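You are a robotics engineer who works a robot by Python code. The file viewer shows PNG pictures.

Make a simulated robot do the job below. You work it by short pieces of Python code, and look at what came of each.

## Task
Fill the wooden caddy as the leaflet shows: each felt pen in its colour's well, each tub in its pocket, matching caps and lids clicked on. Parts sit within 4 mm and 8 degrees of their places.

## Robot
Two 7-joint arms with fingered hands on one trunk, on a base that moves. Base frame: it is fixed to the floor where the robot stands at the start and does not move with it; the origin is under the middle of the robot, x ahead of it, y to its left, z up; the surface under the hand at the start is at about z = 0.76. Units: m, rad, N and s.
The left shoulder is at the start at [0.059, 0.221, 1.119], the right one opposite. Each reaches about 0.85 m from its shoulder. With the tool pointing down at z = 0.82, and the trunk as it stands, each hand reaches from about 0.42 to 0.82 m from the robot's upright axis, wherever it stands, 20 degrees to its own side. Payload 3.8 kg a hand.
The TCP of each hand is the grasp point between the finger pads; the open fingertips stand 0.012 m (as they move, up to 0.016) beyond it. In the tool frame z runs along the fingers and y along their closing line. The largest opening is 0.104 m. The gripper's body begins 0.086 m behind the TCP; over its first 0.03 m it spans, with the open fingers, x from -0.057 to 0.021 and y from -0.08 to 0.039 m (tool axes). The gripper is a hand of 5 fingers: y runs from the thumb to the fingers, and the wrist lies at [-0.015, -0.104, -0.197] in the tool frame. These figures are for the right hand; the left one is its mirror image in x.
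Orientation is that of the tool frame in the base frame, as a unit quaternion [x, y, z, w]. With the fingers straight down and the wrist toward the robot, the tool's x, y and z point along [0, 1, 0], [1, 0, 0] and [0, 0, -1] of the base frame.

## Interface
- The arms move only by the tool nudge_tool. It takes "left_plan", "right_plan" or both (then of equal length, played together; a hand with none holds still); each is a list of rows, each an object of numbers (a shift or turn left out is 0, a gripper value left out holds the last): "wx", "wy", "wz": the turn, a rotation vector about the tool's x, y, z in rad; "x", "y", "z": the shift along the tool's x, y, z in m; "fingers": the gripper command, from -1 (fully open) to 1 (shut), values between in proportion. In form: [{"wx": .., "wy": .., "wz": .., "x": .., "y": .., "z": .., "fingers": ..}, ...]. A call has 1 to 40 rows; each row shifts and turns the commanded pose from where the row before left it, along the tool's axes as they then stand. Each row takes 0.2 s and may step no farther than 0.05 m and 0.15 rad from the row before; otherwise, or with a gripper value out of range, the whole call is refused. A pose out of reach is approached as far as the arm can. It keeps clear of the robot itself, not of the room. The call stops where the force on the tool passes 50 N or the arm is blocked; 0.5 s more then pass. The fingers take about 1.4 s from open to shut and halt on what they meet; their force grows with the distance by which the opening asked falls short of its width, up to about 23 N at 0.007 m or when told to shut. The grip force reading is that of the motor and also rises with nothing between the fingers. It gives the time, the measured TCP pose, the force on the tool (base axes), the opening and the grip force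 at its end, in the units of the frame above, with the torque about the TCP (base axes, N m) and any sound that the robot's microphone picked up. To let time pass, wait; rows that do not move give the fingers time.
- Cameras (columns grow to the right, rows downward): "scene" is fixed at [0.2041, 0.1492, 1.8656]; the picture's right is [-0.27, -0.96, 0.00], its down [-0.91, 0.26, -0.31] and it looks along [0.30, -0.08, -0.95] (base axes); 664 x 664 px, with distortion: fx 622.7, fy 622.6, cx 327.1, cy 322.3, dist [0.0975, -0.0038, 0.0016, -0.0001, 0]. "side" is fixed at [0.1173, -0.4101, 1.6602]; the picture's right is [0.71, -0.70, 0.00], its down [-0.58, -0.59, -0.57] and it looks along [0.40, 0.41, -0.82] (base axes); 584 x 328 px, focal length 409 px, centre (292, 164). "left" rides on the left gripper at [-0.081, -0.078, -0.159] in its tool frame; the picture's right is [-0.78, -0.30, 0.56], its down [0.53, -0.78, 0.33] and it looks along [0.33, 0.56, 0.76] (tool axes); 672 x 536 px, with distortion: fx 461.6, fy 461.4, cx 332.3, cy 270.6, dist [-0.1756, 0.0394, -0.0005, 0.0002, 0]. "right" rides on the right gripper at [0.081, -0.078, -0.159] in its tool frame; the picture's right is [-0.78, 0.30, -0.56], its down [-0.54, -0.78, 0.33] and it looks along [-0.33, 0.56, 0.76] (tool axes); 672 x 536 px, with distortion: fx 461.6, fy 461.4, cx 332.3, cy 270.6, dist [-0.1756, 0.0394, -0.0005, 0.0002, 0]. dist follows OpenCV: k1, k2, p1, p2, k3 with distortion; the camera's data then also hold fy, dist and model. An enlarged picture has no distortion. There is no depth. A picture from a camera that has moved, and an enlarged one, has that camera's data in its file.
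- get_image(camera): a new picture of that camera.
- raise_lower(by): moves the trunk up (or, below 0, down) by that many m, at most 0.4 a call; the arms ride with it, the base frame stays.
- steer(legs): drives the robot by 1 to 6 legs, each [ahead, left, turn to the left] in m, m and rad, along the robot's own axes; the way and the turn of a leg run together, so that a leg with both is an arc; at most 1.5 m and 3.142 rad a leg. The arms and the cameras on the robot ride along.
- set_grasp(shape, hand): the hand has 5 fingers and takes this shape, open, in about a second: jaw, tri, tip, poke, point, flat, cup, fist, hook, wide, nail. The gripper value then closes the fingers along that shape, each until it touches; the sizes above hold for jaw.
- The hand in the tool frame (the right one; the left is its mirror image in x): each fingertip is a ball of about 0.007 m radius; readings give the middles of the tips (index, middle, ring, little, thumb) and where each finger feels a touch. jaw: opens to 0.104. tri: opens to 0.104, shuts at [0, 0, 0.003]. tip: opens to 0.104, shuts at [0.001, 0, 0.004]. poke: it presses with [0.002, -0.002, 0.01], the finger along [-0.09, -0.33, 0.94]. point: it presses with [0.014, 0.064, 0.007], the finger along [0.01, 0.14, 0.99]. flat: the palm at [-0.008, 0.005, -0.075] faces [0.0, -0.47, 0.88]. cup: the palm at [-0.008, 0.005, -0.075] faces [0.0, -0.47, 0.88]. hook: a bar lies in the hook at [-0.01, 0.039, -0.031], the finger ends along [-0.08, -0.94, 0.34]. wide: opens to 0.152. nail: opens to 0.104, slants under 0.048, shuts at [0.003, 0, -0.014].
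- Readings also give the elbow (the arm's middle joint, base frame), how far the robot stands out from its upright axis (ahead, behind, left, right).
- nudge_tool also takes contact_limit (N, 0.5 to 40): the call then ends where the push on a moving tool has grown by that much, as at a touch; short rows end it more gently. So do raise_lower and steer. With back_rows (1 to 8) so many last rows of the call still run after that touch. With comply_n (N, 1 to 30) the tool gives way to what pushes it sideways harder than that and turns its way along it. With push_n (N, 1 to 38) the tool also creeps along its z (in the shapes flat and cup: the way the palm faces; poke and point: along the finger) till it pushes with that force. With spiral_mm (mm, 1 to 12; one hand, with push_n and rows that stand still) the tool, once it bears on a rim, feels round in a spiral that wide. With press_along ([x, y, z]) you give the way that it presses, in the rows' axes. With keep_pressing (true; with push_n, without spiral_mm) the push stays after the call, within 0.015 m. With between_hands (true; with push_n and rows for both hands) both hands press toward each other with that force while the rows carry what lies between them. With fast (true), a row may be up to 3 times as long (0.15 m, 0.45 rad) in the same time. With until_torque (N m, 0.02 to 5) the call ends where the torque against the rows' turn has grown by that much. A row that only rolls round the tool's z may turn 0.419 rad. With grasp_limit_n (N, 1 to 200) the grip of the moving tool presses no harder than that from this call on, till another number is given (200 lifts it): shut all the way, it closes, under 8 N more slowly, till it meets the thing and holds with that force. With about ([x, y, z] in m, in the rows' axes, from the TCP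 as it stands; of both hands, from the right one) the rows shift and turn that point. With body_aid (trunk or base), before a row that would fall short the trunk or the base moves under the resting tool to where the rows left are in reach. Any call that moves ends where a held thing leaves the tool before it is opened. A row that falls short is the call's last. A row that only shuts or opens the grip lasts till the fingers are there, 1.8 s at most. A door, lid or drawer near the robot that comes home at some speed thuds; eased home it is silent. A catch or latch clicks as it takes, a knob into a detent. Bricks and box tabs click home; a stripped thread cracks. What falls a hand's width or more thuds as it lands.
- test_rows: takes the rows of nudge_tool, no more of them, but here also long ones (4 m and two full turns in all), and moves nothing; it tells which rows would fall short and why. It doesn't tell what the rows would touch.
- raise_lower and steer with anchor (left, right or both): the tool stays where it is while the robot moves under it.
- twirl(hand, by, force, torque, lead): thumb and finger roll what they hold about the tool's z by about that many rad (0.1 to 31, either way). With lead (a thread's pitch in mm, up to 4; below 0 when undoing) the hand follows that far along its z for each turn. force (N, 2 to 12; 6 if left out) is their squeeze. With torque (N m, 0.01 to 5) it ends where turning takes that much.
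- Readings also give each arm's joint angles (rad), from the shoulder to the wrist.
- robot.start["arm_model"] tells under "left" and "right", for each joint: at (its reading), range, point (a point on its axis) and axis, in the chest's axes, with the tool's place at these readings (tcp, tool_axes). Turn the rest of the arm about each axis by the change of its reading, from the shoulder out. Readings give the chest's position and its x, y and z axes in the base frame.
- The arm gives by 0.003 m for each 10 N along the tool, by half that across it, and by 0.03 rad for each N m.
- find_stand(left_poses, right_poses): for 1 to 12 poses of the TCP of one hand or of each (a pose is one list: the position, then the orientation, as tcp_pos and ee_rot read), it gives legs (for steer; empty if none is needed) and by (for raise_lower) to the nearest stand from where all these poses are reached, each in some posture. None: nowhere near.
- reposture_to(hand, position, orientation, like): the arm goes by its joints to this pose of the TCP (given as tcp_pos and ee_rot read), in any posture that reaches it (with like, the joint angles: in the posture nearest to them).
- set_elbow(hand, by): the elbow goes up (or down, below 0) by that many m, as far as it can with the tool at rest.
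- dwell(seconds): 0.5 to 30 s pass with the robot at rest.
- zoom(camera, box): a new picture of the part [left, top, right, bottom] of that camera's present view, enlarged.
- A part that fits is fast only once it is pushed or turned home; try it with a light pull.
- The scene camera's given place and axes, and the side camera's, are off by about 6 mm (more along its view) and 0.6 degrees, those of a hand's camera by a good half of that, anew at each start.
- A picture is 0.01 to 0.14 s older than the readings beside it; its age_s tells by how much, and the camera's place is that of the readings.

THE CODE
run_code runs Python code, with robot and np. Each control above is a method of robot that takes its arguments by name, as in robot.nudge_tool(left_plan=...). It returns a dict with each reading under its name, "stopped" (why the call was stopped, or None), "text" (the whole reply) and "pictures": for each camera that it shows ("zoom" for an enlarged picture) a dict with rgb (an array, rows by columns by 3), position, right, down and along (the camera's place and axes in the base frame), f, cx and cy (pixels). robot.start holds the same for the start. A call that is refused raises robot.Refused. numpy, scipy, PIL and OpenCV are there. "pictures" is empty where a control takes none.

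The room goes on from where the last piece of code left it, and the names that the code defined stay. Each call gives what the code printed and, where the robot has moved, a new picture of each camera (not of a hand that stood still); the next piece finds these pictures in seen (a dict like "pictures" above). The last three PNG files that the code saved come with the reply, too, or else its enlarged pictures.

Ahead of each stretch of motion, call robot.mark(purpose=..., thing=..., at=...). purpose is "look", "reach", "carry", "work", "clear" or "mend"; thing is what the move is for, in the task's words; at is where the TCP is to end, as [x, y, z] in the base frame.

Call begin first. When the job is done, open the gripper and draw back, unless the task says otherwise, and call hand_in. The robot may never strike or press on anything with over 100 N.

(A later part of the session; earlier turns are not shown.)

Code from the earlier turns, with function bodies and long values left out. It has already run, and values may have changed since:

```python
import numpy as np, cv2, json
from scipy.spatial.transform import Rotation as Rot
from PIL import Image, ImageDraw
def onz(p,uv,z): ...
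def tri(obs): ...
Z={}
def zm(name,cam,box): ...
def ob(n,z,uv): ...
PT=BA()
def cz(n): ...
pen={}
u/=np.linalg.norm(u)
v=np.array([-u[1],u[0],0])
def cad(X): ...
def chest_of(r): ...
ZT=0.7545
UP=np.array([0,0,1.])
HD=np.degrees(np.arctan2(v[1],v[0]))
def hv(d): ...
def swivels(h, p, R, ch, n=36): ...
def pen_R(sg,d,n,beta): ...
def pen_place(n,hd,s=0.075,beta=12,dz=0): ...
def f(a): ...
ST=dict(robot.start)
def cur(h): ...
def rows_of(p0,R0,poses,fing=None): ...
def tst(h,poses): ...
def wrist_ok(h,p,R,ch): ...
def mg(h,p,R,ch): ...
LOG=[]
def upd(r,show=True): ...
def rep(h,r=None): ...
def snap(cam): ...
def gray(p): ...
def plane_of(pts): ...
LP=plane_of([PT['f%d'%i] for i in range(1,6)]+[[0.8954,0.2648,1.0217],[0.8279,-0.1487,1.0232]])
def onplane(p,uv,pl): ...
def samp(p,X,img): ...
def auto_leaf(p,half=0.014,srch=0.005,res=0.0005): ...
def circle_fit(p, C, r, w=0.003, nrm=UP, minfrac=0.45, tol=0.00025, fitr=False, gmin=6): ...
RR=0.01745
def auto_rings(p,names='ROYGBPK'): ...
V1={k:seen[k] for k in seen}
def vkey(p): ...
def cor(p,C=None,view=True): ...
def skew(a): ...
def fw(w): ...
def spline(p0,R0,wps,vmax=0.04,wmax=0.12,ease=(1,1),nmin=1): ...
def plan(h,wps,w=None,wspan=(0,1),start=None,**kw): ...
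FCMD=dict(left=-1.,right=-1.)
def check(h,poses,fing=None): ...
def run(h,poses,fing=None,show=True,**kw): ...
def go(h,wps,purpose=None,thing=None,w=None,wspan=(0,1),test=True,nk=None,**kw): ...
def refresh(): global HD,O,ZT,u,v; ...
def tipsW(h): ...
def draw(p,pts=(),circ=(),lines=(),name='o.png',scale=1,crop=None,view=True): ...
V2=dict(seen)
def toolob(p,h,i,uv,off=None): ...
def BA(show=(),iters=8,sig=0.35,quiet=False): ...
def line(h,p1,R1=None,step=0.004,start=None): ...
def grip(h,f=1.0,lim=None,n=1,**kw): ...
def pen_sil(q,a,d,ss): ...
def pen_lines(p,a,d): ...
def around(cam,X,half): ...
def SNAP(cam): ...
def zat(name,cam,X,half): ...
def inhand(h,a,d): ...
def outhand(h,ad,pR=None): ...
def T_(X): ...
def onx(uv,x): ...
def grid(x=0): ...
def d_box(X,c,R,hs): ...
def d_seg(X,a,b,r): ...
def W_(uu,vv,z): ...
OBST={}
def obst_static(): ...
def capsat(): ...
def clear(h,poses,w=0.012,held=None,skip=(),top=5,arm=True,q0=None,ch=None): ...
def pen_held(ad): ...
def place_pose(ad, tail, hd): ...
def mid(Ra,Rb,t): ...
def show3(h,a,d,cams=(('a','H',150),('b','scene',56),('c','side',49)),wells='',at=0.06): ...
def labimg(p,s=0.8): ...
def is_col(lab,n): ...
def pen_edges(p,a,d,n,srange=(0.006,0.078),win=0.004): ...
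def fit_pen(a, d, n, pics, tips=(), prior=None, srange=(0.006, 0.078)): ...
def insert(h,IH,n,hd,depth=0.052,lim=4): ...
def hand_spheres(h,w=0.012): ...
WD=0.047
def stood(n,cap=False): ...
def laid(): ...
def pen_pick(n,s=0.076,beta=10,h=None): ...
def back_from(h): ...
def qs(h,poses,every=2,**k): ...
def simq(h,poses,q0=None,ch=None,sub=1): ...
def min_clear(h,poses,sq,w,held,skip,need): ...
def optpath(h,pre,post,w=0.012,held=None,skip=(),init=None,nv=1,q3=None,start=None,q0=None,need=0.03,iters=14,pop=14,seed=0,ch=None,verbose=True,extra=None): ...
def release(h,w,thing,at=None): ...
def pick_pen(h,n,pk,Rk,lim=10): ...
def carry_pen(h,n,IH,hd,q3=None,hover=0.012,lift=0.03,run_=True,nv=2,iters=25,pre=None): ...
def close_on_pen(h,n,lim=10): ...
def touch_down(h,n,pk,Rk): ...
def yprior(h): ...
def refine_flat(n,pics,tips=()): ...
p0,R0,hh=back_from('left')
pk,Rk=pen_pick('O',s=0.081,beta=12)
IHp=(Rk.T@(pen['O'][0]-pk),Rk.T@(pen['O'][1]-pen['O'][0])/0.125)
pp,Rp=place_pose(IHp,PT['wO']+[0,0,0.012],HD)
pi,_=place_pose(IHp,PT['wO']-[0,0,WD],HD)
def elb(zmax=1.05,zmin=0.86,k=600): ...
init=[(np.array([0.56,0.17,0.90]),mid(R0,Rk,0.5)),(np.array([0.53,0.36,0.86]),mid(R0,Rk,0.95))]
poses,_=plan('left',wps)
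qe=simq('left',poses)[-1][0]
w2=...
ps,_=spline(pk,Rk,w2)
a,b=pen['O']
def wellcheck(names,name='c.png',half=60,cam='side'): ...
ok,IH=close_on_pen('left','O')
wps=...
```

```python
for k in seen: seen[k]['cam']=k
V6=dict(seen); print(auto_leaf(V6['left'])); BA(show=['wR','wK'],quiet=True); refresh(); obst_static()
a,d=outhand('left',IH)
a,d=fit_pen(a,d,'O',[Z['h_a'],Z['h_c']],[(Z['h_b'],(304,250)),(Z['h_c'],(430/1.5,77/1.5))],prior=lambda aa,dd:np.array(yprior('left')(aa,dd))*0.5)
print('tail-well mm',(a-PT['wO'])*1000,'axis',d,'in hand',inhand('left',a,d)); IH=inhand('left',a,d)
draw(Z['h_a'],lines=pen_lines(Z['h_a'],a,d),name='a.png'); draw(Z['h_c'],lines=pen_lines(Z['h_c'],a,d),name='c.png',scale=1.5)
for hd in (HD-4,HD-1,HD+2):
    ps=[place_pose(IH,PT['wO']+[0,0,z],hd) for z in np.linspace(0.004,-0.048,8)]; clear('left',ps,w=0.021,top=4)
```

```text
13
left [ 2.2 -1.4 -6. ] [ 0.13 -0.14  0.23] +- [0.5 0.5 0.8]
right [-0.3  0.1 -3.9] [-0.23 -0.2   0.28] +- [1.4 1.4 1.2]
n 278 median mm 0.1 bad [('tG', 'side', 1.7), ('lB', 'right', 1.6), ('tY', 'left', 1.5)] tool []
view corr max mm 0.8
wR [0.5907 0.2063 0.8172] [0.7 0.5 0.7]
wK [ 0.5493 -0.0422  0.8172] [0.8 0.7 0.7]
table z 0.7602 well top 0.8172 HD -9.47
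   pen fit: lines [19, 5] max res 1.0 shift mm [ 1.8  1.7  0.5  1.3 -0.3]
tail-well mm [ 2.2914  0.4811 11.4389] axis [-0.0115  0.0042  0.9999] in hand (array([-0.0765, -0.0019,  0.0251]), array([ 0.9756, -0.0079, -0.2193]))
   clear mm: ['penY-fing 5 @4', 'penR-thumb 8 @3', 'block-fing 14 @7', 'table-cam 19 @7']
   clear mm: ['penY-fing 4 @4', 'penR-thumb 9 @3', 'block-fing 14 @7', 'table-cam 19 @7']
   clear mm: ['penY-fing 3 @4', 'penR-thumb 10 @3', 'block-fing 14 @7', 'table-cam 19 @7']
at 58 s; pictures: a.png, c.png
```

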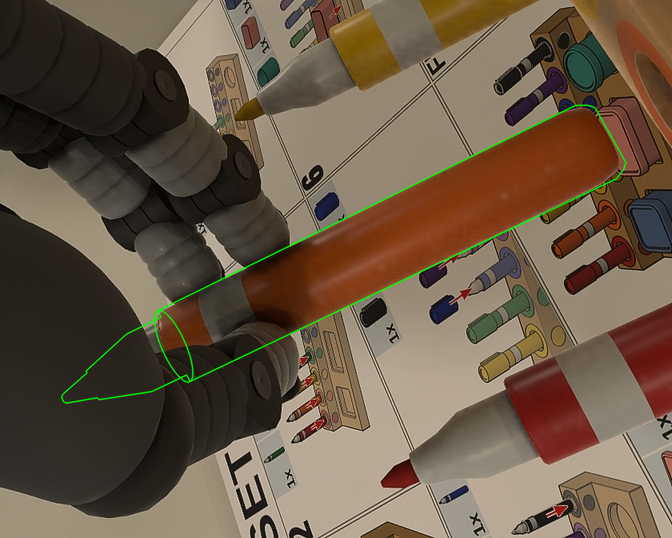

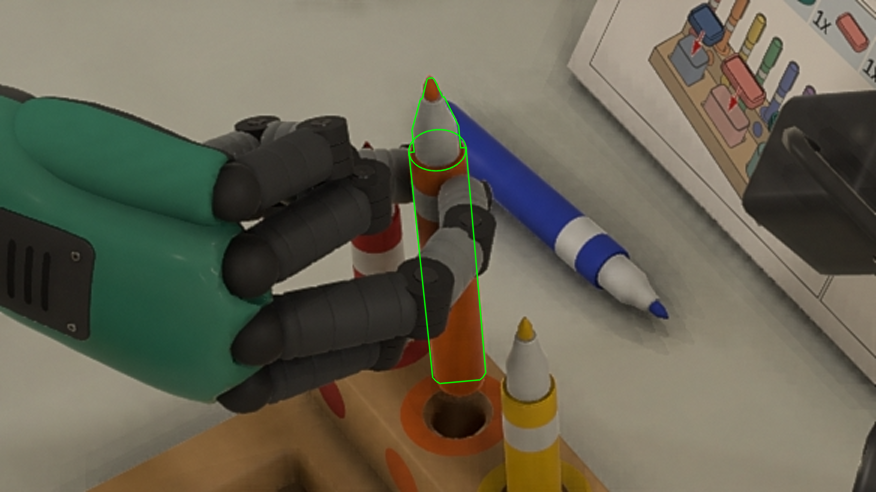

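```python
r=insert('left',IH,'O',HD-4)
show3('left',*outhand('left',IH),cams=(('b','scene',56),('c','side',49)),wells='O')
```

```text
t 61.2 stop stopped in row 14 (left hand): the force on the tool changed by as much as was asked; the commanded pose now lies on the row's line, as far along as the tool got left p [0.5772, 0.1641, 0.8506] F [-0.8, 0.4, 0.9] T [-0.03, 0.01, 0.01] w 0.0106 g 9.7 q [-0.042, 0.524, -0.155, 2.138, 1.089, -0.471, -2.047] el [0.1432, 0.4905, 0.8631]
   > left_touch: [[-0.0076, 0.0062, 0.0061], [0.0098, 0.0056, 0.0038], -, -, [0.0014, -0.009, 0.0041]]
   > left joints allow a turn about the tool's z of: [3.142, -1.047]
   > stopped in row 14 (left hand): the force on the tool changed by as much as was asked; the commanded pose now lies on the row's line, as far along as the tool got
   err mm [ 1.3 -0.2  5.2] deg [-0.29 -0.31 -0.11]
   tail rel. well mm [  1.7  -0.6 -46.7]
at 61 s; pictures: scene, left, side, b.png, c.png
```

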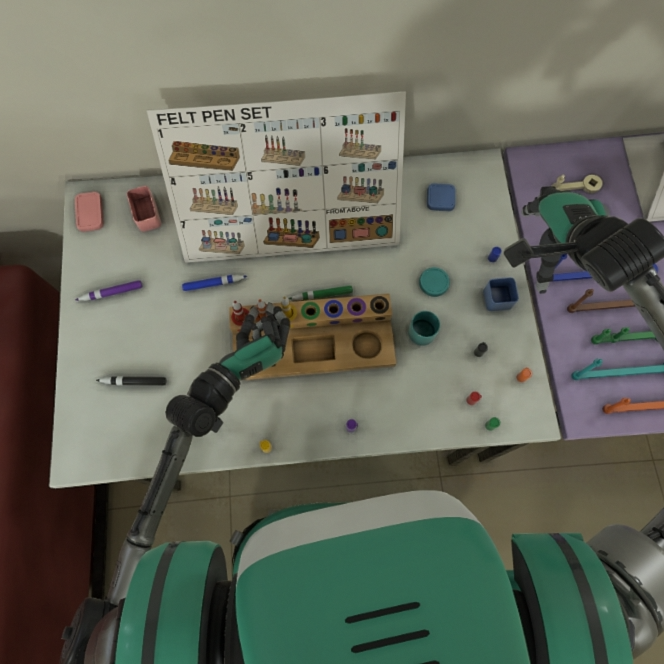

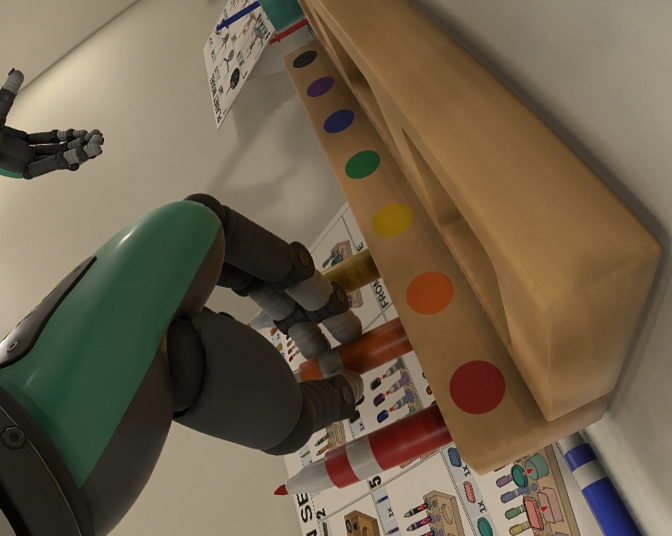

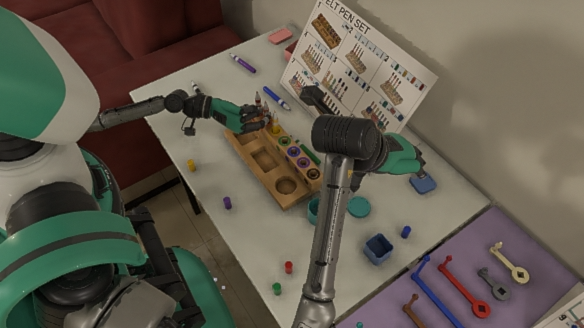

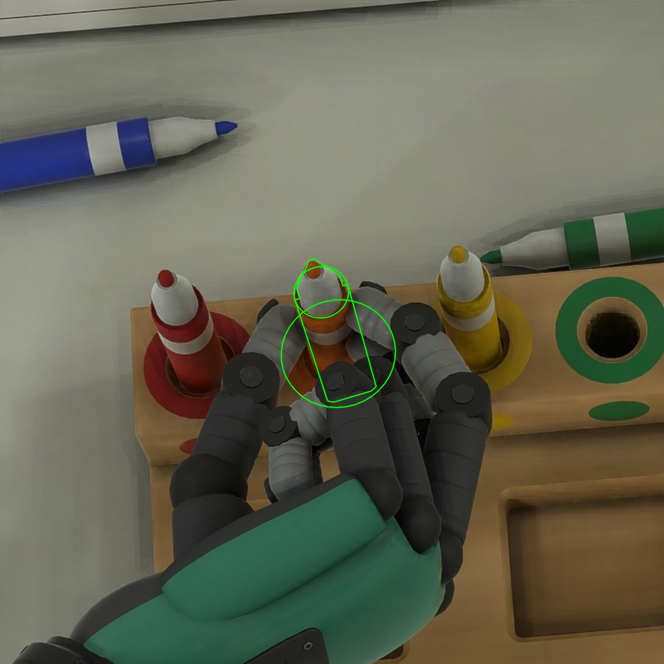

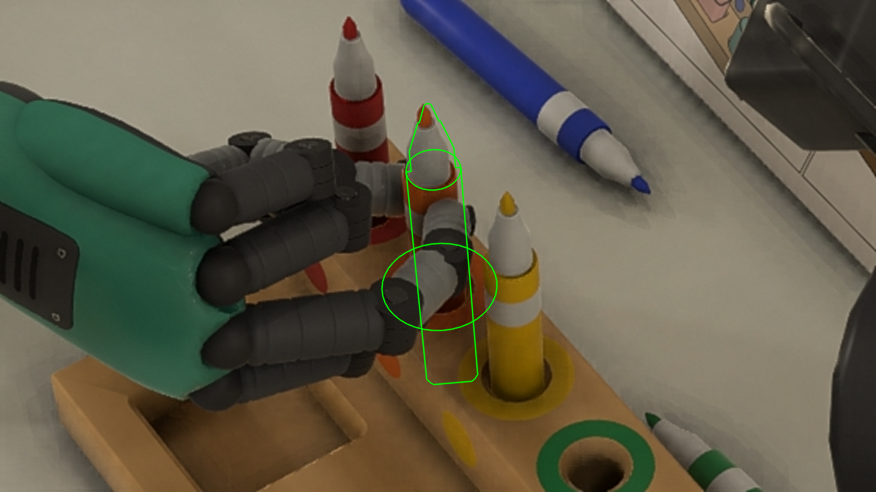

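```python
stood('O')
# thumb joints at wide opening from the earlier hand picture
pw=V1['left']; Lg=[l for l in LOG if l['time_s']==2.9][0]; p=np.array(Lg['left_tcp_pos']); R=Rot.from_quat(Lg['left_ee_rot']).as_matrix(); q=cor(pw,view=False)
print('open: IP',onx((371,471),-0.009),'outer MCP',onx((283,470),0),'iDIP',onx((311,243),-0.017),'iPIP',onx((277,228),-0.017))
Lg=[l for l in LOG if l['time_s']==5.4][0]; p=np.array(Lg['left_tcp_pos']); R=Rot.from_quat(Lg['left_ee_rot']).as_matrix(); q=cor(V2['left'],view=False)
print('w36: IP',onx((355,425),-0.009),'outer MCP',onx((287,471),0),'iDIP',onx((331,277),-0.017))
zm('S_gr','scene',[275,255,385,365]); print(pen['G']); print(refine_flat('G',[Z['S_gr'],Z['S_cad']],[(Z['S_cad'],(46,159))])); laid()
print('green',cad(pen['G'][0]),cad(pen['G'][1]),'rear',cad(onz(cz('S_cad'),(605,131),PT['wG'][2])),cad(onz(cz('L_cad1'),(139,178),PT['wG'][2])))
z=Z['S_gr']; draw(z,lines=[[W_(x,0.0205,PT['wG'][2]) for x in(-0.1,0.14)]]+pen_lines(z,pen['G'][0],(pen['G'][1]-pen['G'][0])/0.125),name='a.png')
```

```text
open: IP [ -9.  -54.8 -23.1] outer MCP [  0.  -50.8 -56.9] iDIP [-17.   41.6 -22.5] iPIP [-17.   37.2 -46.8]
w36: IP [ -9.  -37.1 -19.2] outer MCP [ -0.  -50.2 -51.6] iDIP [-17.   27.3 -11.2]
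(array([ 0.6095, -0.0106,  0.7682]), array([0.6213, 0.1139, 0.7682]))
   pen fit: lines [0, 2] max res 0.0 shift mm [ 0.2 -0.   0.  -0.2  0.3]
(array([ 0.61  , -0.0106,  0.7682]), array([0.6213, 0.1139, 0.7682]))
green [0.0849 0.0546 0.7682] [-0.0398  0.0454  0.7682] rear [0.1466 0.0197 0.8172] [-0.1453  0.0195  0.8172]
at 61 s; pictures: a.png
```

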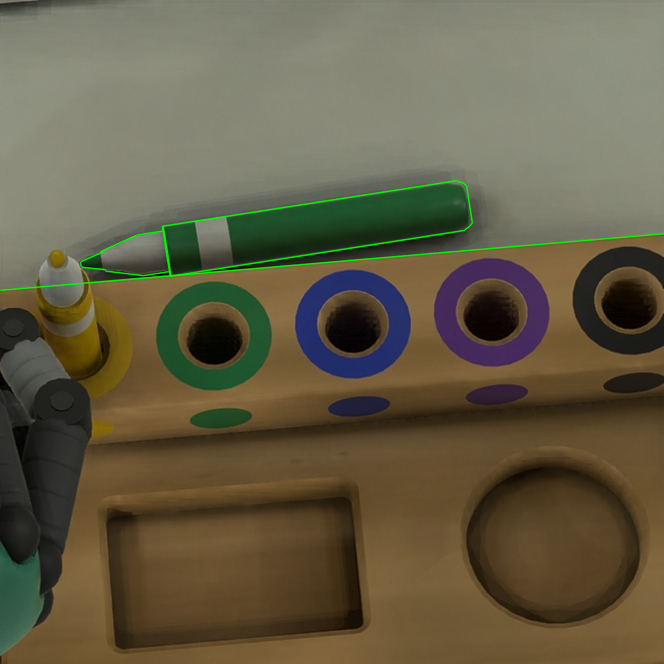

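```python
def hand_spheres(h,w=0.012):
    S_=[]; W=[0.011,0.036,0.104]; I=lambda y: np.interp(w,W,y)
    def cap(a,b,ra,rb,tag,n=4):
        for t in np.linspace(0,1,n): S_.append((np.array(a)*(1-t)+np.array(b)*t,ra*(1-t)+rb*t,tag))
    ft=(I([.0125,.0254,.0595]),0.0065); fd=(I([.0216,.029,.046]),I([-.009,-.011,-.016])); fp=(I([.0304,.034,.040]),I([-.033,-.034,-.039]))
    tt=(-I([.013,.0245,.0595]),0.006); ti=(-I([.022,.0345,.053]),I([-.016,-.018,-.02])); tm=(-I([.031,.0355,.0365]),I([-.046,-.048,-.05]))
    for x in (-0.009,0.009):
        cap((x,)+ft,(x,)+fd,.0075,.0078,'fing',3); cap((x,)+fd,(x,)+fp,.0078,.0088,'fing'); cap((x,)+fp,(x,0.031,-0.079),.0088,.010,'fing',5)
    cap((0,)+tt,(0,)+ti,.008,.0086,'thumb',3); cap((0,)+ti,(0,)+tm,.0086,.0105,'thumb'); cap((0,tm[0]+.002,-0.054),(0,-0.022,-0.09),.0135,.017,'thumb')
    for x,z in ((0.027,-0.036),(0.044,-0.048)):
        cap((x,0.028,-0.08),(x,0.018,z),.01,.009,'curl'); cap((x,0.018,z),(x,-0.005,z-0.011),.009,.008,'curl',3)
    for x in (-0.005,0.018,0.04): cap((x,0.02,-0.09),(x*0.6+0.006,-0.03,-0.125),.017,.026,'palm')
    cap((0.015,-0.055,-0.135),(0.015,-0.1044,-0.197),.034,.04,'flange',3)
    S_.append((np.array([0.015,-0.1044,-0.197]),0.05,'wrist'))
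    S_.append((np.array([-0.086,-0.086,-0.170]),0.026,'cam')); cap((-0.086,-0.086,-0.170),(-0.01,-0.07,-0.155),.012,.012,'camarm')
    C=np.array([s[0] for s in S_]); 
    if h=='right': C[:,0]*=-1
    return C,np.array([s[1] for s in S_]),[s[2] for s in S_]
OBST['block']=('box',W_(0,-0.0004,(ZT+PT['wG'][2])/2),np.array([u,v,UP]).T,np.array([0.147,0.0201,(PT['wG'][2]-ZT)/2]))
for beta in (5,8,10):
  for s in (0.07,0.076):
    pg,Rg=pen_pick('G',s=s,beta=beta); pg=pg+Rg[:,1]*0.0295
    print(beta,s,cad(pg)); clear('right',[(pg,Rg)],w=0.078,skip=('table',),arm=False,top=7); clear('right',[(pg,Rg)],w=0.011,skip=('table','penG'),arm=False,top=2)
    ih=(Rg.T@(pen['G'][0]+Rg[:,1]*0.0295-pg),Rg.T@(pen['G'][1]-pen['G'][0])/0.125)
    for hd in (HD+15,HD+30):
        pi,Ri=place_pose(ih,PT['wG']-[0,0,WD],hd); b=swivels('right',pi,Ri,chest_of(ST)); print('   hd',round(hd),f(b),b[0].round(2) if b else None); clear('right',[(pi,Ri)],w=0.024,arm=False,top=4)
```

```text
5 0.07 [0.0123 0.0788 0.7747]
   clear mm: ['penG-thumb 1 @0', 'block-thumb 5 @0', 'leaflet-fing 10 @0', 'penO-cam 17 @0', 'penY-camarm 25 @0', 'penY-flange 28 @0', 'penY-cam 31 @0']
   clear mm: ['penO-cam 17 @0', 'block-thumb 18 @0']
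   hd 6 0.27 [ 0.26 -0.13 -0.87  1.53  1.67  1.22 -0.2 ]
   clear mm: ['block-fing 7 @0', 'deck-palm 8 @0', 'deck-curl 8 @0', 'penY-thumb 8 @0']
   hd 21 0.36 [ 0.13 -0.04 -0.75  1.71  1.74  0.83 -0.31]
   clear mm: ['block-curl 0 @0', 'block-fing 7 @0', 'deck-palm 8 @0', 'deck-curl 8 @0']
5 0.076 [0.0063 0.0784 0.7747]
   clear mm: ['penG-thumb 1 @0', 'block-thumb 4 @0', 'leaflet-fing 10 @0', 'penO-cam 18 @0', 'penY-flange 23 @0', 'penY-camarm 24 @0', 'penR-cam 30 @0']
   clear mm: ['block-thumb 17 @0', 'penO-cam 18 @0']
   hd 6 0.27 [ 0.26 -0.13 -0.87  1.55  1.68  1.22 -0.22]
   clear mm: ['penY-thumb 8 @0', 'block-curl 10 @0', 'block-fing 13 @0', 'deck-palm 14 @0']
   hd 21 0.36 [ 0.14 -0.04 -0.75  1.73  1.76  0.83 -0.33]
   clear mm: ['block-curl 2 @0', 'penY-thumb 12 @0', 'block-fing 13 @0', 'deck-palm 14 @0']
8 0.07 [0.012  0.0788 0.7746]
   clear mm: ['penG-thumb 1 @0', 'block-thumb 4 @0', 'leaflet-fing 10 @0', 'penO-cam 13 @0', 'penY-camarm 21 @0', 'penY-flange 21 @0', 'penR-cam 24 @0']
   clear mm: ['penO-cam 13 @0', 'block-thumb 17 @0']
   hd 6 0.26 [ 0.26 -0.14 -0.87  1.56  1.72  1.23 -0.28]
   clear mm: ['block-fing 7 @0', 'penY-thumb 8 @0', 'block-curl 10 @0', 'deck-curl 11 @0']
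   hd 21 0.36 [ 0.14 -0.04 -0.75  1.74  1.82  0.86 -0.41]
   clear mm: ['block-curl 1 @0', 'block-fing 7 @0', 'deck-curl 11 @0', 'penY-thumb 12 @0']
8 0.076 [0.006  0.0783 0.7746]
   clear mm: ['penG-thumb 1 @0', 'block-thumb 4 @0', 'leaflet-fing 10 @0', 'penO-cam 14 @0', 'penY-flange 16 @0', 'penY-camarm 21 @0', 'penR-cam 21 @0']
   clear mm: ['penO-cam 14 @0', 'penY-flange 16 @0']
   hd 6 0.27 [ 0.26 -0.14 -0.87  1.57  1.73  1.23 -0.3 ]
   clear mm: ['penY-thumb 8 @0', 'block-curl 12 @0', 'block-fing 13 @0', 'deck-curl 17 @0']
   hd 21 0.37 [ 0.15 -0.04 -0.76  1.76  1.84  0.87 -0.43]
   clear mm: ['block-curl 4 @0', 'penY-thumb 12 @0', 'block-fing 13 @0', 'deck-curl 17 @0']
10 0.07 [0.0118 0.0788 0.7746]
   clear mm: ['penG-thumb 1 @0', 'block-thumb 4 @0', 'leaflet-fing 10 @0', 'penO-cam 10 @0', 'penY-flange 17 @0', 'penR-cam 18 @0', 'penY-camarm 19 @0']
   clear mm: ['penO-cam 10 @0', 'penY-flange 17 @0']
   hd 6 0.26 [ 0.26 -0.14 -0.87  1.58  1.76  1.24 -0.33]
   clear mm: ['block-fing 7 @0', 'penY-thumb 8 @0', 'block-curl 11 @0', 'deck-curl 13 @0']
   hd 21 0.36 [ 0.15 -0.04 -0.76  1.76  1.88  0.88 -0.48]
   clear mm: ['block-curl 2 @0', 'block-fing 7 @0', 'penY-thumb 12 @0', 'deck-curl 13 @0']
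10 0.076 [0.0058 0.0783 0.7746]
   clear mm: ['penG-thumb 1 @0', 'block-thumb 4 @0', 'leaflet-fing 11 @0', 'penY-flange 12 @0', 'penO-cam 12 @0', 'penR-cam 15 @0', 'penY-camarm 20 @0']
   clear mm: ['penY-flange 12 @0', 'penO-cam 12 @0']
   hd 6 0.26 [ 0.26 -0.14 -0.87  1.59  1.76  1.24 -0.35]
   clear mm: ['penY-thumb 8 @0', 'block-fing 13 @0', 'block-curl 13 @0', 'deck-curl 19 @0']
   hd 21 0.36 [ 0.15 -0.04 -0.76  1.77  1.89  0.88 -0.5 ]
   clear mm: ['block-curl 6 @0', 'penY-thumb 12 @0', 'block-fing 13 @0', 'deck-curl 19 @0']
at 61 s; pictures: none, as the robot has not moved
```

```python
pg,Rg=pen_pick('G',s=0.076,beta=8); pg=pg+Rg[:,1]*0.0290
wR=optpath('right',[],[(pg+[0,0,0.11],Rg),(pg+[0,0,0.06],Rg)],w=0.078,nv=1,iters=15,extra=elb(1.08))
posesR,fR=plan('right',wR,w=0.078,wspan=(0.1,0.6)); check('right',posesR); clear('right',posesR,w=0.078); qs('right',posesR,4)
qe=simq('right',posesR+[(pg,Rg)])[-1][0]
ih=(Rg.T@(pen['G'][0]+Rg[:,1]*0.029-pg),Rg.T@(pen['G'][1]-pen['G'][0])/0.125)
pp,Rp=place_pose(ih,PT['wG']+[0,0,0.012],HD+22); pi,_=place_pose(ih,PT['wG']-[0,0,WD],HD+22)
w2=optpath('right',[(pg+[0,0,0.06],Rg)],[(pp+[0,0,0.012],Rp),(pp,Rp),(pi,Rp)],held=pen_held(ih),nv=2,iters=25,start=(pg,Rg),q0=qe,skip=('penG',))
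ps,_=spline(pg,Rg,w2); clear('right',ps[3:],q0=qe,top=8,w=0.02,skip=('penG',)); qs('right',ps,q0=qe)
p0,R0,hh=back_from('left'); pkP,RkP=pen_pick('P',s=0.081,beta=12)
wL=optpath('left',[(p0-hh*0.035+[0,0,0.012],R0)],[(pkP+[0,0,0.07],RkP)],w=0.021,nv=2,iters=25,extra=elb(1.05))
posesL,fL=plan('left',wL,w=0.03,wspan=(0.4,0.6)); check('left',posesL); clear('left',posesL,w=0.021); qs('left',posesL,4)
```

```text
cost 14.9 via [[0.588, -0.078, 0.968]]
14 rows; every row is in reach | model: err 0.0001 margin 0.30 min elbow z 1.007 min wrist z 1.032 q end [ 1.32  0.08 -1.24  1.25  0.48 -1.39  0.9 ]
   clear mm: ['block-thumb 9 @13', 'penY-thumb 39 @13', 'leaflet-fing 40 @13', 'penG-thumb 47 @13', 'penY-flange 57 @13']
     0 [ 1.33  0.97 -0.64  1.92  1.07 -1.71  0.66] el [ 0.16 -0.35  1.07] e 0.0000
     4 [ 1.35  0.67 -0.86  1.82  0.82 -1.67  0.81] el [ 0.23 -0.29  1.04] e 0.0000
     8 [ 1.39  0.3  -1.08  1.54  0.62 -1.59  0.87] el [ 0.29 -0.21  1.03] e 0.0000
     12 [ 1.33  0.08 -1.23  1.26  0.49 -1.41  0.9 ] el [ 0.31 -0.14  1.01] e 0.0000
     13 [ 1.32  0.08 -1.24  1.25  0.48 -1.39  0.9 ] el [ 0.3  -0.14  1.01] e 0.0001
   cost 27.9 via [[0.63, 0.07, 0.879], [0.597, 0.075, 0.924]]
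   clear mm: ['block-curl 8 @19', 'penY-thumb 11 @17', 'block-fing 13 @19', 'deck-curl 17 @19', 'deck-palm 19 @19', 'block-thumb 21 @19', 'table-curl 41 @19', 'penY-fing 42 @18']
     0 [ 1.26  0.07 -1.28  1.18  0.44 -1.3   0.93] el [ 0.3  -0.13  0.99] e 0.0000
     2 [ 1.32  0.11 -1.22  1.31  0.48 -1.39  0.93] el [ 0.3  -0.15  1.01] e 0.0000
     4 [ 1.23  0.24 -1.17  1.5   0.41 -1.29  1.1 ] el [ 0.28 -0.18  0.99] e 0.0000
     6 [ 1.13  0.33 -1.13  1.65  0.29 -1.17  1.28] el [ 0.26 -0.21  0.96] e 0.0000
     8 [ 1.    0.39 -1.09  1.75  0.11 -1.04  1.49] el [ 0.23 -0.22  0.94] e 0.0000
     10 [ 0.87  0.4  -1.04  1.82 -0.14 -0.96  1.72] el [ 0.2  -0.22  0.91] e 0.0000
     12 [ 0.74  0.35 -0.98  1.87 -0.39 -1.    1.94] el [ 0.18 -0.2   0.89] e 0.0000
     14 [ 0.64  0.27 -0.96  1.88 -0.63 -1.07  2.14] el [ 0.17 -0.17  0.87] e 0.0000
     16 [ 0.56  0.17 -0.96  1.87 -0.84 -1.17  2.34] el [ 0.16 -0.14  0.85] e 0.0000
     18 [ 0.48  0.08 -0.98  1.85 -1.02 -1.28  2.54] el [ 0.14 -0.11  0.84] e 0.0000
     20 [ 0.41  0.06 -1.01  1.75 -1.14 -1.3   2.76] el [ 0.12 -0.1   0.84] e 0.0000
     22 [ 0.4   0.07 -1.03  1.67 -1.17 -1.28  2.86] el [ 0.12 -0.1   0.84] e 0.0000
   cost 33.0 via [[0.551, 0.329, 0.841], [0.632, 0.396, 0.848]]
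22 rows; every row is in reach | model: err 0.0000 margin 0.21 min elbow z 0.852 min wrist z 0.912 q end [ 0.69  0.48  0.32  1.4   0.53 -1.42 -0.05]
   clear mm: ['penO-thumb 3 @0', 'penO-fing 8 @0', 'penY-fing 9 @0', 'penR-thumb 13 @0', 'block-fing 20 @0']
     0 [-0.08  0.52 -0.14  2.18  1.06 -0.48 -2.03] el [0.13 0.49 0.86] e 0.0000
     4 [-0.35  0.53  0.2   2.3   1.19 -0.53 -1.78] el [0.07 0.52 0.89] e 0.0000
     8 [-0.32  0.42  0.39  2.29  1.04 -0.74 -1.26] el [0.07 0.5  0.87] e 0.0000
     12 [-0.    0.39  0.39  2.15  0.77 -1.04 -0.7 ] el [0.15 0.47 0.85] e 0.0000
     16 [ 0.34  0.43  0.37  1.84  0.64 -1.29 -0.32] el [0.24 0.46 0.87] e 0.0000
     20 [ 0.67  0.47  0.32  1.43  0.53 -1.42 -0.07] el [0.31 0.45 0.91] e 0.0000
     21 [ 0.69  0.48  0.32  1.4   0.53 -1.42 -0.05] el [0.32 0.45 0.91] e 0.0000
at 61 s; pictures: scene, side
```

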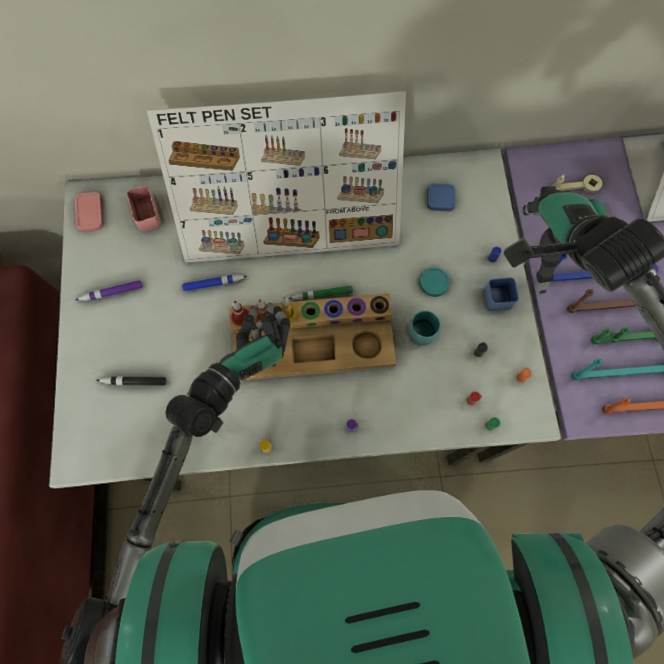

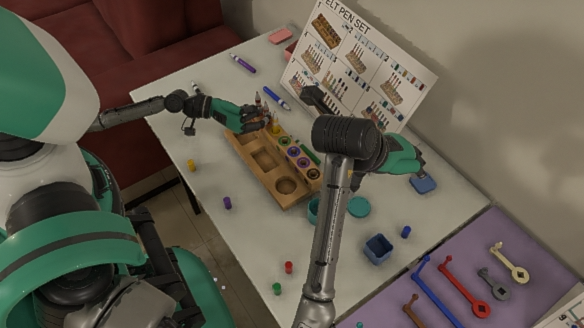

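```python
def run2(posesL,fL,posesR,fR,delayL=0,delayR=0,test=True,**kw):
    rl=[{}]*delayL+rows_of(*cur('left'),posesL,fL); rr=[{}]*delayR+rows_of(*cur('right'),posesR,fR); n=max(len(rl),len(rr))
    rl=rl+[{}]*(n-len(rl)); rr=rr+[{}]*(n-len(rr))
    if test:
        t=robot.test_rows(left_plan=rl,right_plan=rr)['text'].split('\n')[0]; print(n,t)
        if not t.startswith('every'): raise RuntimeError(t)
    r=upd(robot.nudge_tool(left_plan=rl,right_plan=rr,**kw))
    for h,rows,ps in (('left',rl,posesL),('right',rr,posesR)):
        for x in rows:
            if 'fingers' in x: FCMD[h]=x['fingers']
        rep(h); p,R=cur(h); print('   err mm',((p-ps[-1][0])*1000).round(1))
    return r
robot.mark(purpose='reach',thing='green felt pen',at=[float(x) for x in pg])
upd(robot.set_grasp(shape='tri',hand='right'))
release('left',0.022,'orange felt pen')
posesL,fL=plan('left',wL,w=0.03,wspan=(0.4,0.6)); posesR,fR=plan('right',wR,w=0.078,wspan=(0.1,0.6))
robot.mark(purpose='reach',thing='green felt pen',at=[float(x) for x in wR[-1][0]])
r=run2(posesL,fL,posesR,fR,delayR=len(posesL)-len(posesR))
print(ST['right_fingertips'])
```

```text
opened 0.0218 None None
22 every row is in reach
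t 68.5 stop None left p [0.7195, 0.46, 0.8431] F [-0.1, 0.1, -0.7] T [0.0, -0.04, -0.03] w 0.0287 g 0.1 q [0.682, 0.49, 0.302, 1.401, 0.539, -1.419, -0.045] el [0.3172, 0.4552, 0.9107]
   > left joints allow a turn about the tool's z of: [1.222, -1.92]
   > right joints allow a turn about the tool's z of: [0.873, -1.396]
   err mm [-1.   1.2 -1.5]
t 68.5 stop None right p [0.6456, 0.0619, 0.8338] F [-0.7, -0.2, 0.6] T [0.0, -0.01, 0.02] w 0.0772 g 0.0 q [1.307, 0.086, -1.225, 1.253, 0.475, -1.398, 0.888] el [0.3038, -0.1454, 1.0064]
   > left joints allow a turn about the tool's z of: [1.222, -1.92]
   > right joints allow a turn about the tool's z of: [0.873, -1.396]
   err mm [-0.3 -1.4 -0.8]
[[0.0091, 0.0459, 0.0043], [-0.0093, 0.0465, 0.004], [-0.0253, -0.0071, -0.0548], [-0.036, -0.0075, -0.0621], [0.0006, -0.0464, 0.0029]]
at 69 s; pictures: scene, right, left, side
```

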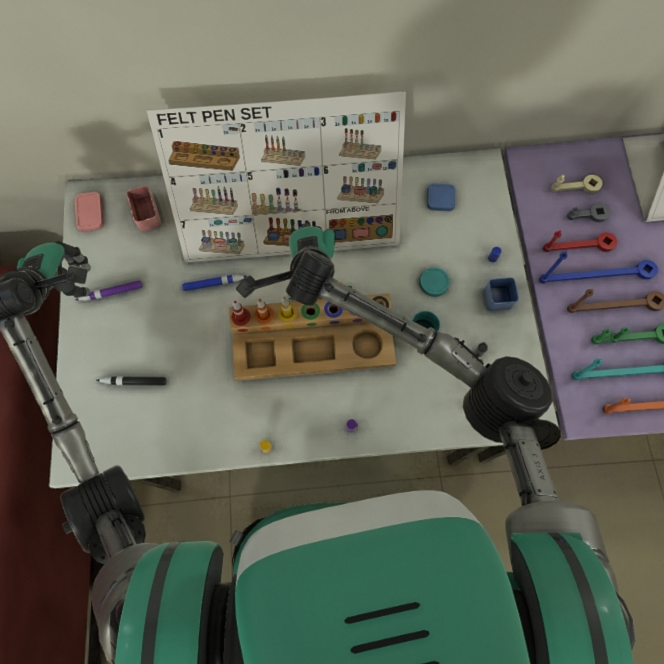

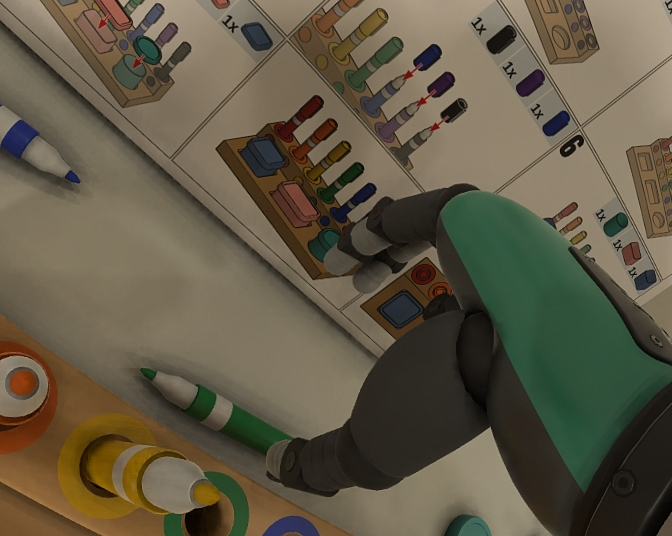

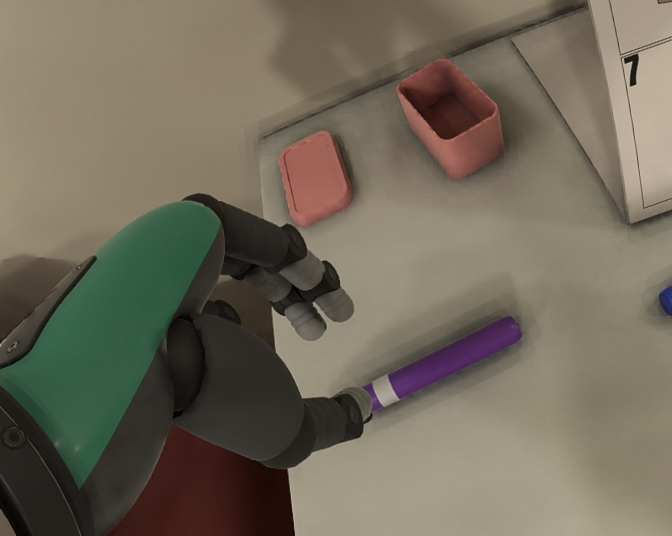

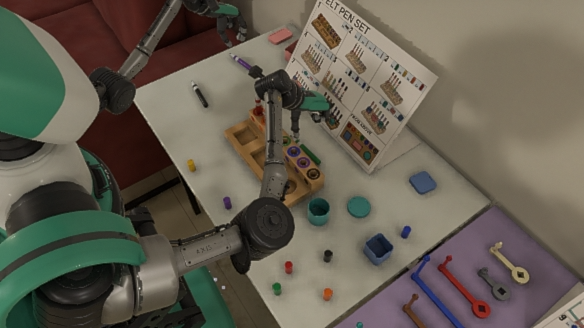

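```python
for k in seen: seen[k]['cam']=k
V7=dict(seen); zm('L7_pink','left',[260,40,520,248]); z=zm('R7','right',[50,150,390,536])
print(auto_leaf(V7['right']),auto_rings(V7['right'],'YGO'))
ob('tG',V7['right'],(140.5,369.5)); ob('tB',V7['right'],(79,182))
BA(show=['wG'],quiet=True); refresh()
def drawhand(z,h,w,name,scale=1,tags=('thumb','fing'),lines=()):
    C,r,tg=hand_spheres(h,w); p,R=cur(h); draw(z,circ=[(p+R@c,rr) for c,rr,t in zip(C,r,tg) if t in tags],name=name,scale=scale,lines=lines)
top=PT['wG'][2]
z=zat('D7','side',cur('right')[0]+[0,0,0.015],49); drawhand(z,'right',0.0775,'c.png',2,lines=[[W_(x,0.0197,top) for x in(-0.1,0.14)]])
z=zm('R7b','right',[130,330,400,536]); drawhand(z,'right',0.0775,'a.png',tags=('thumb',),lines=[[W_(x,0.0197,top) for x in(-0.06,0.06)]]+pen_lines(z,pen['G'][0],(pen['G'][1]-pen['G'][0])/0.125))
Image.fromarray(cv2.resize(Z['D7']['rgb'],None,fx=2,fy=2,interpolation=cv2.INTER_CUBIC)).save('b.png')
```

```text
7 [('Y', [-2.2, -0.0], np.float64(17.41), 58)]
left [ 2.2 -1.3 -5.9] [ 0.11 -0.13  0.2 ] +- [0.5 0.5 0.7]
right [ 0.4 -1.  -2.9] [-0.26 -0.36  0.24] +- [0.9 1.  0.9]
n 288 median mm 0.1 bad [('tG', 'side', 1.8), ('lB', 'right', 1.6), ('tP', 'scene', 1.3), ('tY', 'left', 1.4)] tool []
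view corr max mm 0.9
wG [0.57   0.0822 0.8173] [0.7 0.5 0.7]
table z 0.7605 well top 0.8173 HD -9.44
at 69 s; pictures: c.png, a.png, b.png
```

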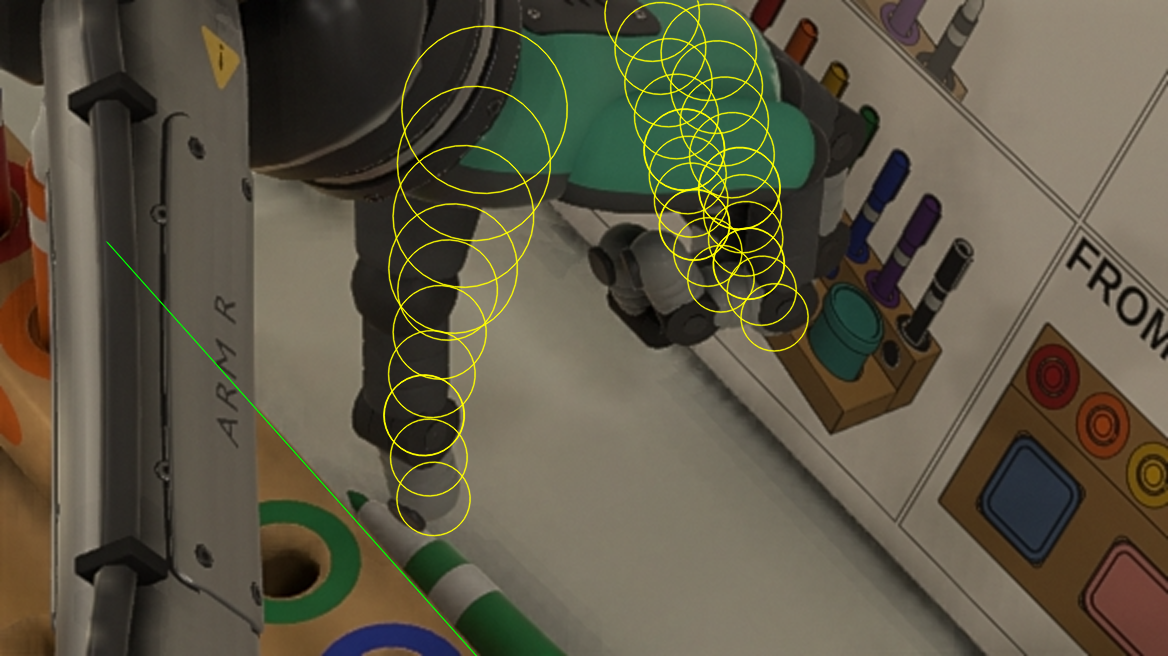

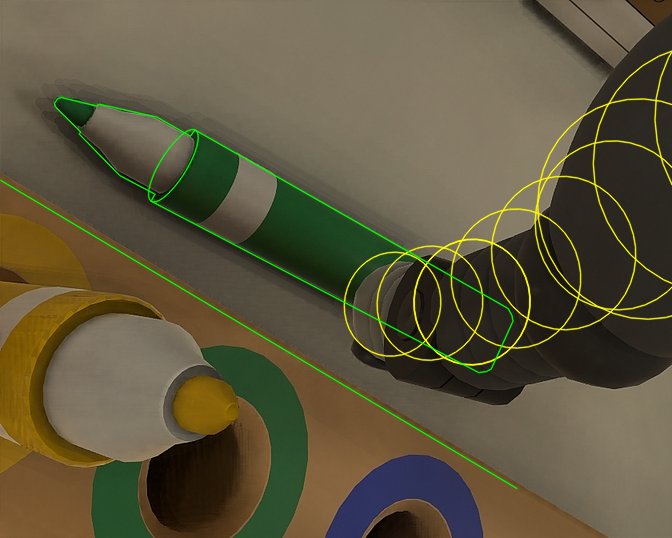

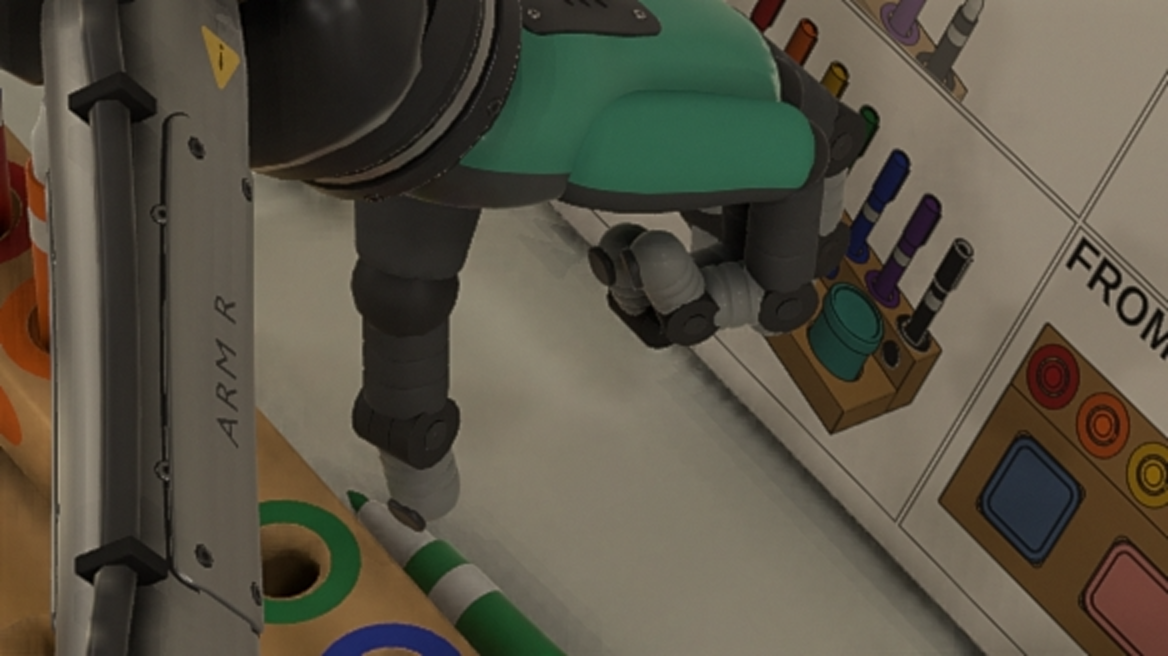

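```python
p,R=cur('right'); q=cz('D7')
print('side: tip',onx((423/2,488/2),0),'IP',onx((406/2,420/2),0),'IPdisc',onx((435/2,432/2),-0.0085),'MCP',onx((405/2,290/2),0),'nail',onx((406/2,515/2),0))
q=cz('R7b'); print('hand: IPdisc',onx((412,313),0.0085),'tip',onx((392,312),0))
X,e=tri([(cz('D7'),(423/2,488/2)),(cz('R7b'),(395,312))]); print('tip tri',T_(X),e)
q=cor(V7['right']); print('hand MCP centre',onx((380,445),0),'IP',onx((305,467),0))
print('TCP cad',cad(p),'thumb tip reading',cad(tipsW('right')[4]),'fingers',cad(tipsW('right')[0]),cad(tipsW('right')[1]))
print('leaflet bottom edge',cad(onplane(cor(V7['right']),(200,213),LP)), 'plane at table',[cad(onplane(cor(V7['right']),(200,213),(W_(0,0,ZT+0.002),UP)))])
```

```text
side: tip [  0.  -48.1   1.4] IP [ -0.  -50.4 -20.7] IPdisc [ -8.5 -49.2 -22.2] MCP [ -0.  -46.7 -55.9] nail [  0.  -53.4   6. ]
hand: IPdisc [  8.5 -50.9 -18.9] tip [  0.  -47.4   5. ]
tip tri [  0.7 -47.6   2.3] [0.1, 0.1]
hand MCP centre [  0.  -43.  -52.8] IP [  0.  -49.9 -13.7]
TCP cad [0.0076 0.0779 0.8338] thumb tip reading [0.011  0.0317 0.8309] fingers [-0.0044  0.123   0.8282] [0.0137 0.1251 0.8311]
leaflet bottom edge [-0.0592  0.139   0.7577] plane at table [array([-0.0598,  0.1358,  0.7625])]
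at 69 s; pictures: none, as the robot has not moved
```

```python
c=cad(pg); pg2=W_(c[0]+0.001,0.0812,pg[2]); print(c,cad(pg2))
robot.mark(purpose='reach',thing='green felt pen',at=[float(x) for x in pg2])
ps=line('right',pg2+[0,0,0.05],Rg,0.005); ps+=line('right',pg2+[0,0,0.005],Rg,0.005,start=ps[-1]); ps+=line('right',pg2-[0,0,0.005],Rg,0.0018,start=ps[-1])
r=run('right',ps,contact_limit=2.5); print(cad(cur('right')[0]))
z=zat('D8','side',cur('right')[0]+[0,0,0.015],49); Image.fromarray(cv2.resize(z['rgb'],None,fx=1.5,fy=1.5,interpolation=cv2.INTER_CUBIC)).save('b.png')
z=zm('R8b','right',[150,250,450,500]); draw(z,lines=[[W_(x,0.0197,top) for x in(-0.06,0.06)]]+pen_lines(z,pen['G'][0],(pen['G'][1]-pen['G'][0])/0.125),name='a.png')
```

```text
[0.0061 0.078  0.7746] [0.0071 0.0812 0.7746]
t 72.7 stop stopped in row 18 (right hand): the force on the tool changed by as much as was asked; the commanded pose now lies on the row's line, as far along as the tool got right p [0.6495, 0.0644, 0.7733] F [0.1, 0.6, 1.8] T [0.02, -0.08, -0.01] w 0.077 g 0.1 q [1.244, 0.049, -1.286, 1.138, 0.419, -1.274, 0.932] el [0.2994, -0.1285, 0.9884]
   > right_touch: [[0.0128, 0.0501, 0.0114], -, -, -, -]
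   > right joints allow a turn about the tool's z of: [0.873, -1.396]
   > stopped in row 18 (right hand): the force on the tool changed by as much as was asked; the commanded pose now lies on the row's line, as far along as the tool got
   err mm [0.6 2.6 3.7] deg [ 0.12  0.01 -0.39]
[0.0045 0.0814 0.7733]
at 73 s; pictures: scene, right, side, b.png, a.png
```

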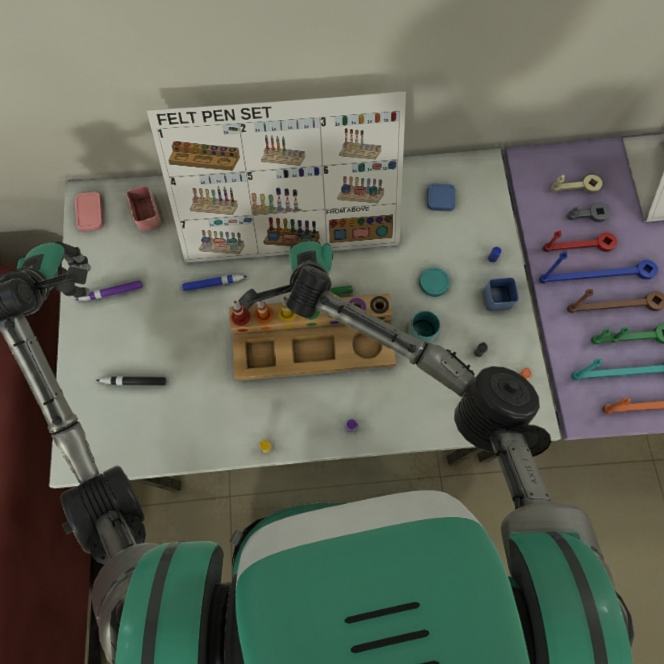

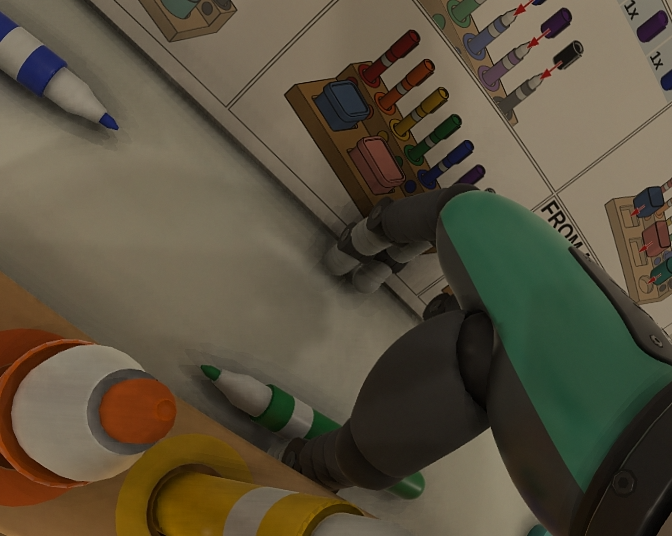

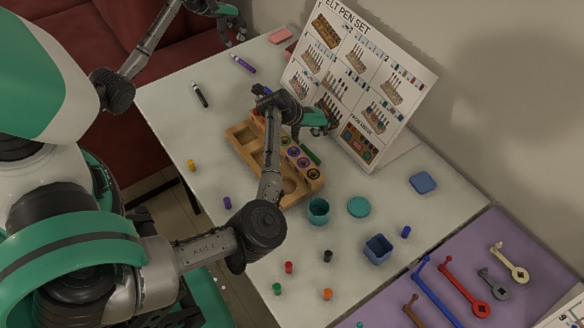

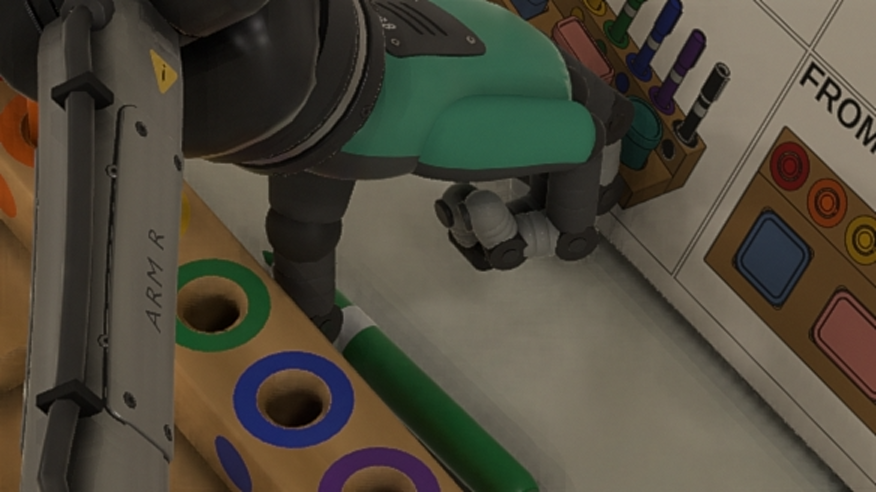

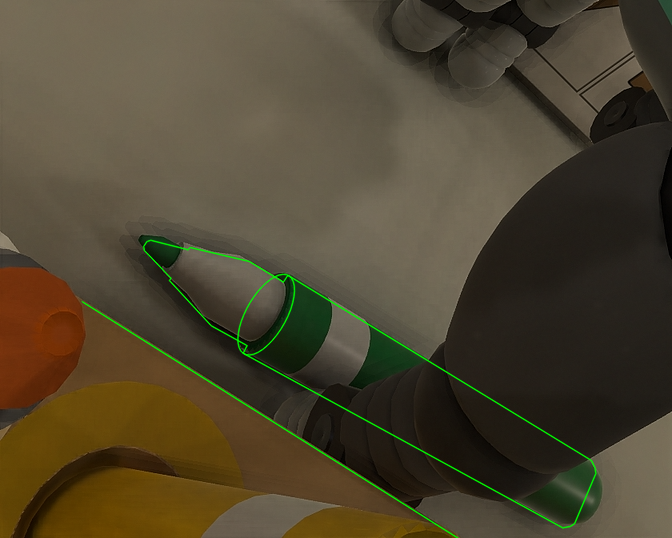

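```python
ob('tG','R8b',(141,238)); ob('tB',dict(seen['right'],cam='right'),(117,129))
p,R=cur('right'); d=(pen['G'][1]-pen['G'][0])/0.125; ih=inhand('right',pen['G'][0],d)
robot.mark(purpose='reach',thing='green felt pen',at=[float(x) for x in p])
rows=[dict(fingers=fw(w_),z=-0.0001) for w_ in np.linspace(0.070,0.021,8)]+[dict(fingers=1.0)]
r=upd(robot.nudge_tool(right_plan=rows,grasp_limit_n=10)); FCMD['right']=1.0; rep('right'); print(ST['right_fingertips'])
t0=ih[0].copy(); d=ih[1].copy(); t0[1]=-0.0005; d[1]=0; d/=np.linalg.norm(d); IH=(t0,d); print(IH)
show3('right',*outhand('right',IH))
```

```text
t 76.5 stop None right p [0.6497, 0.0638, 0.773] F [-0.1, 1.0, 0.8] T [-0.01, -0.02, -0.01] w 0.0128 g 8.6 q [1.244, 0.051, -1.285, 1.143, 0.422, -1.279, 0.93] el [0.2994, -0.1285, 0.9884]
   > right_touch: [[0.0095, 0.0057, 0.0041], [-0.0088, 0.0078, 0.0058], -, -, [0.0004, -0.0081, 0.0043]]
   > right joints allow a turn about the tool's z of: [0.873, -1.396]
[[0.0092, 0.0126, 0.0039], [-0.0087, 0.0134, 0.0041], [-0.0253, -0.0071, -0.0548], [-0.0366, -0.0088, -0.0621], [0.0004, -0.0162, 0.0024]]
(array([-0.0771, -0.0005,  0.0156]), array([ 0.9906,  0.    , -0.1371]))
at 76 s; pictures: scene, right, side, a.png, b.png, c.png
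```

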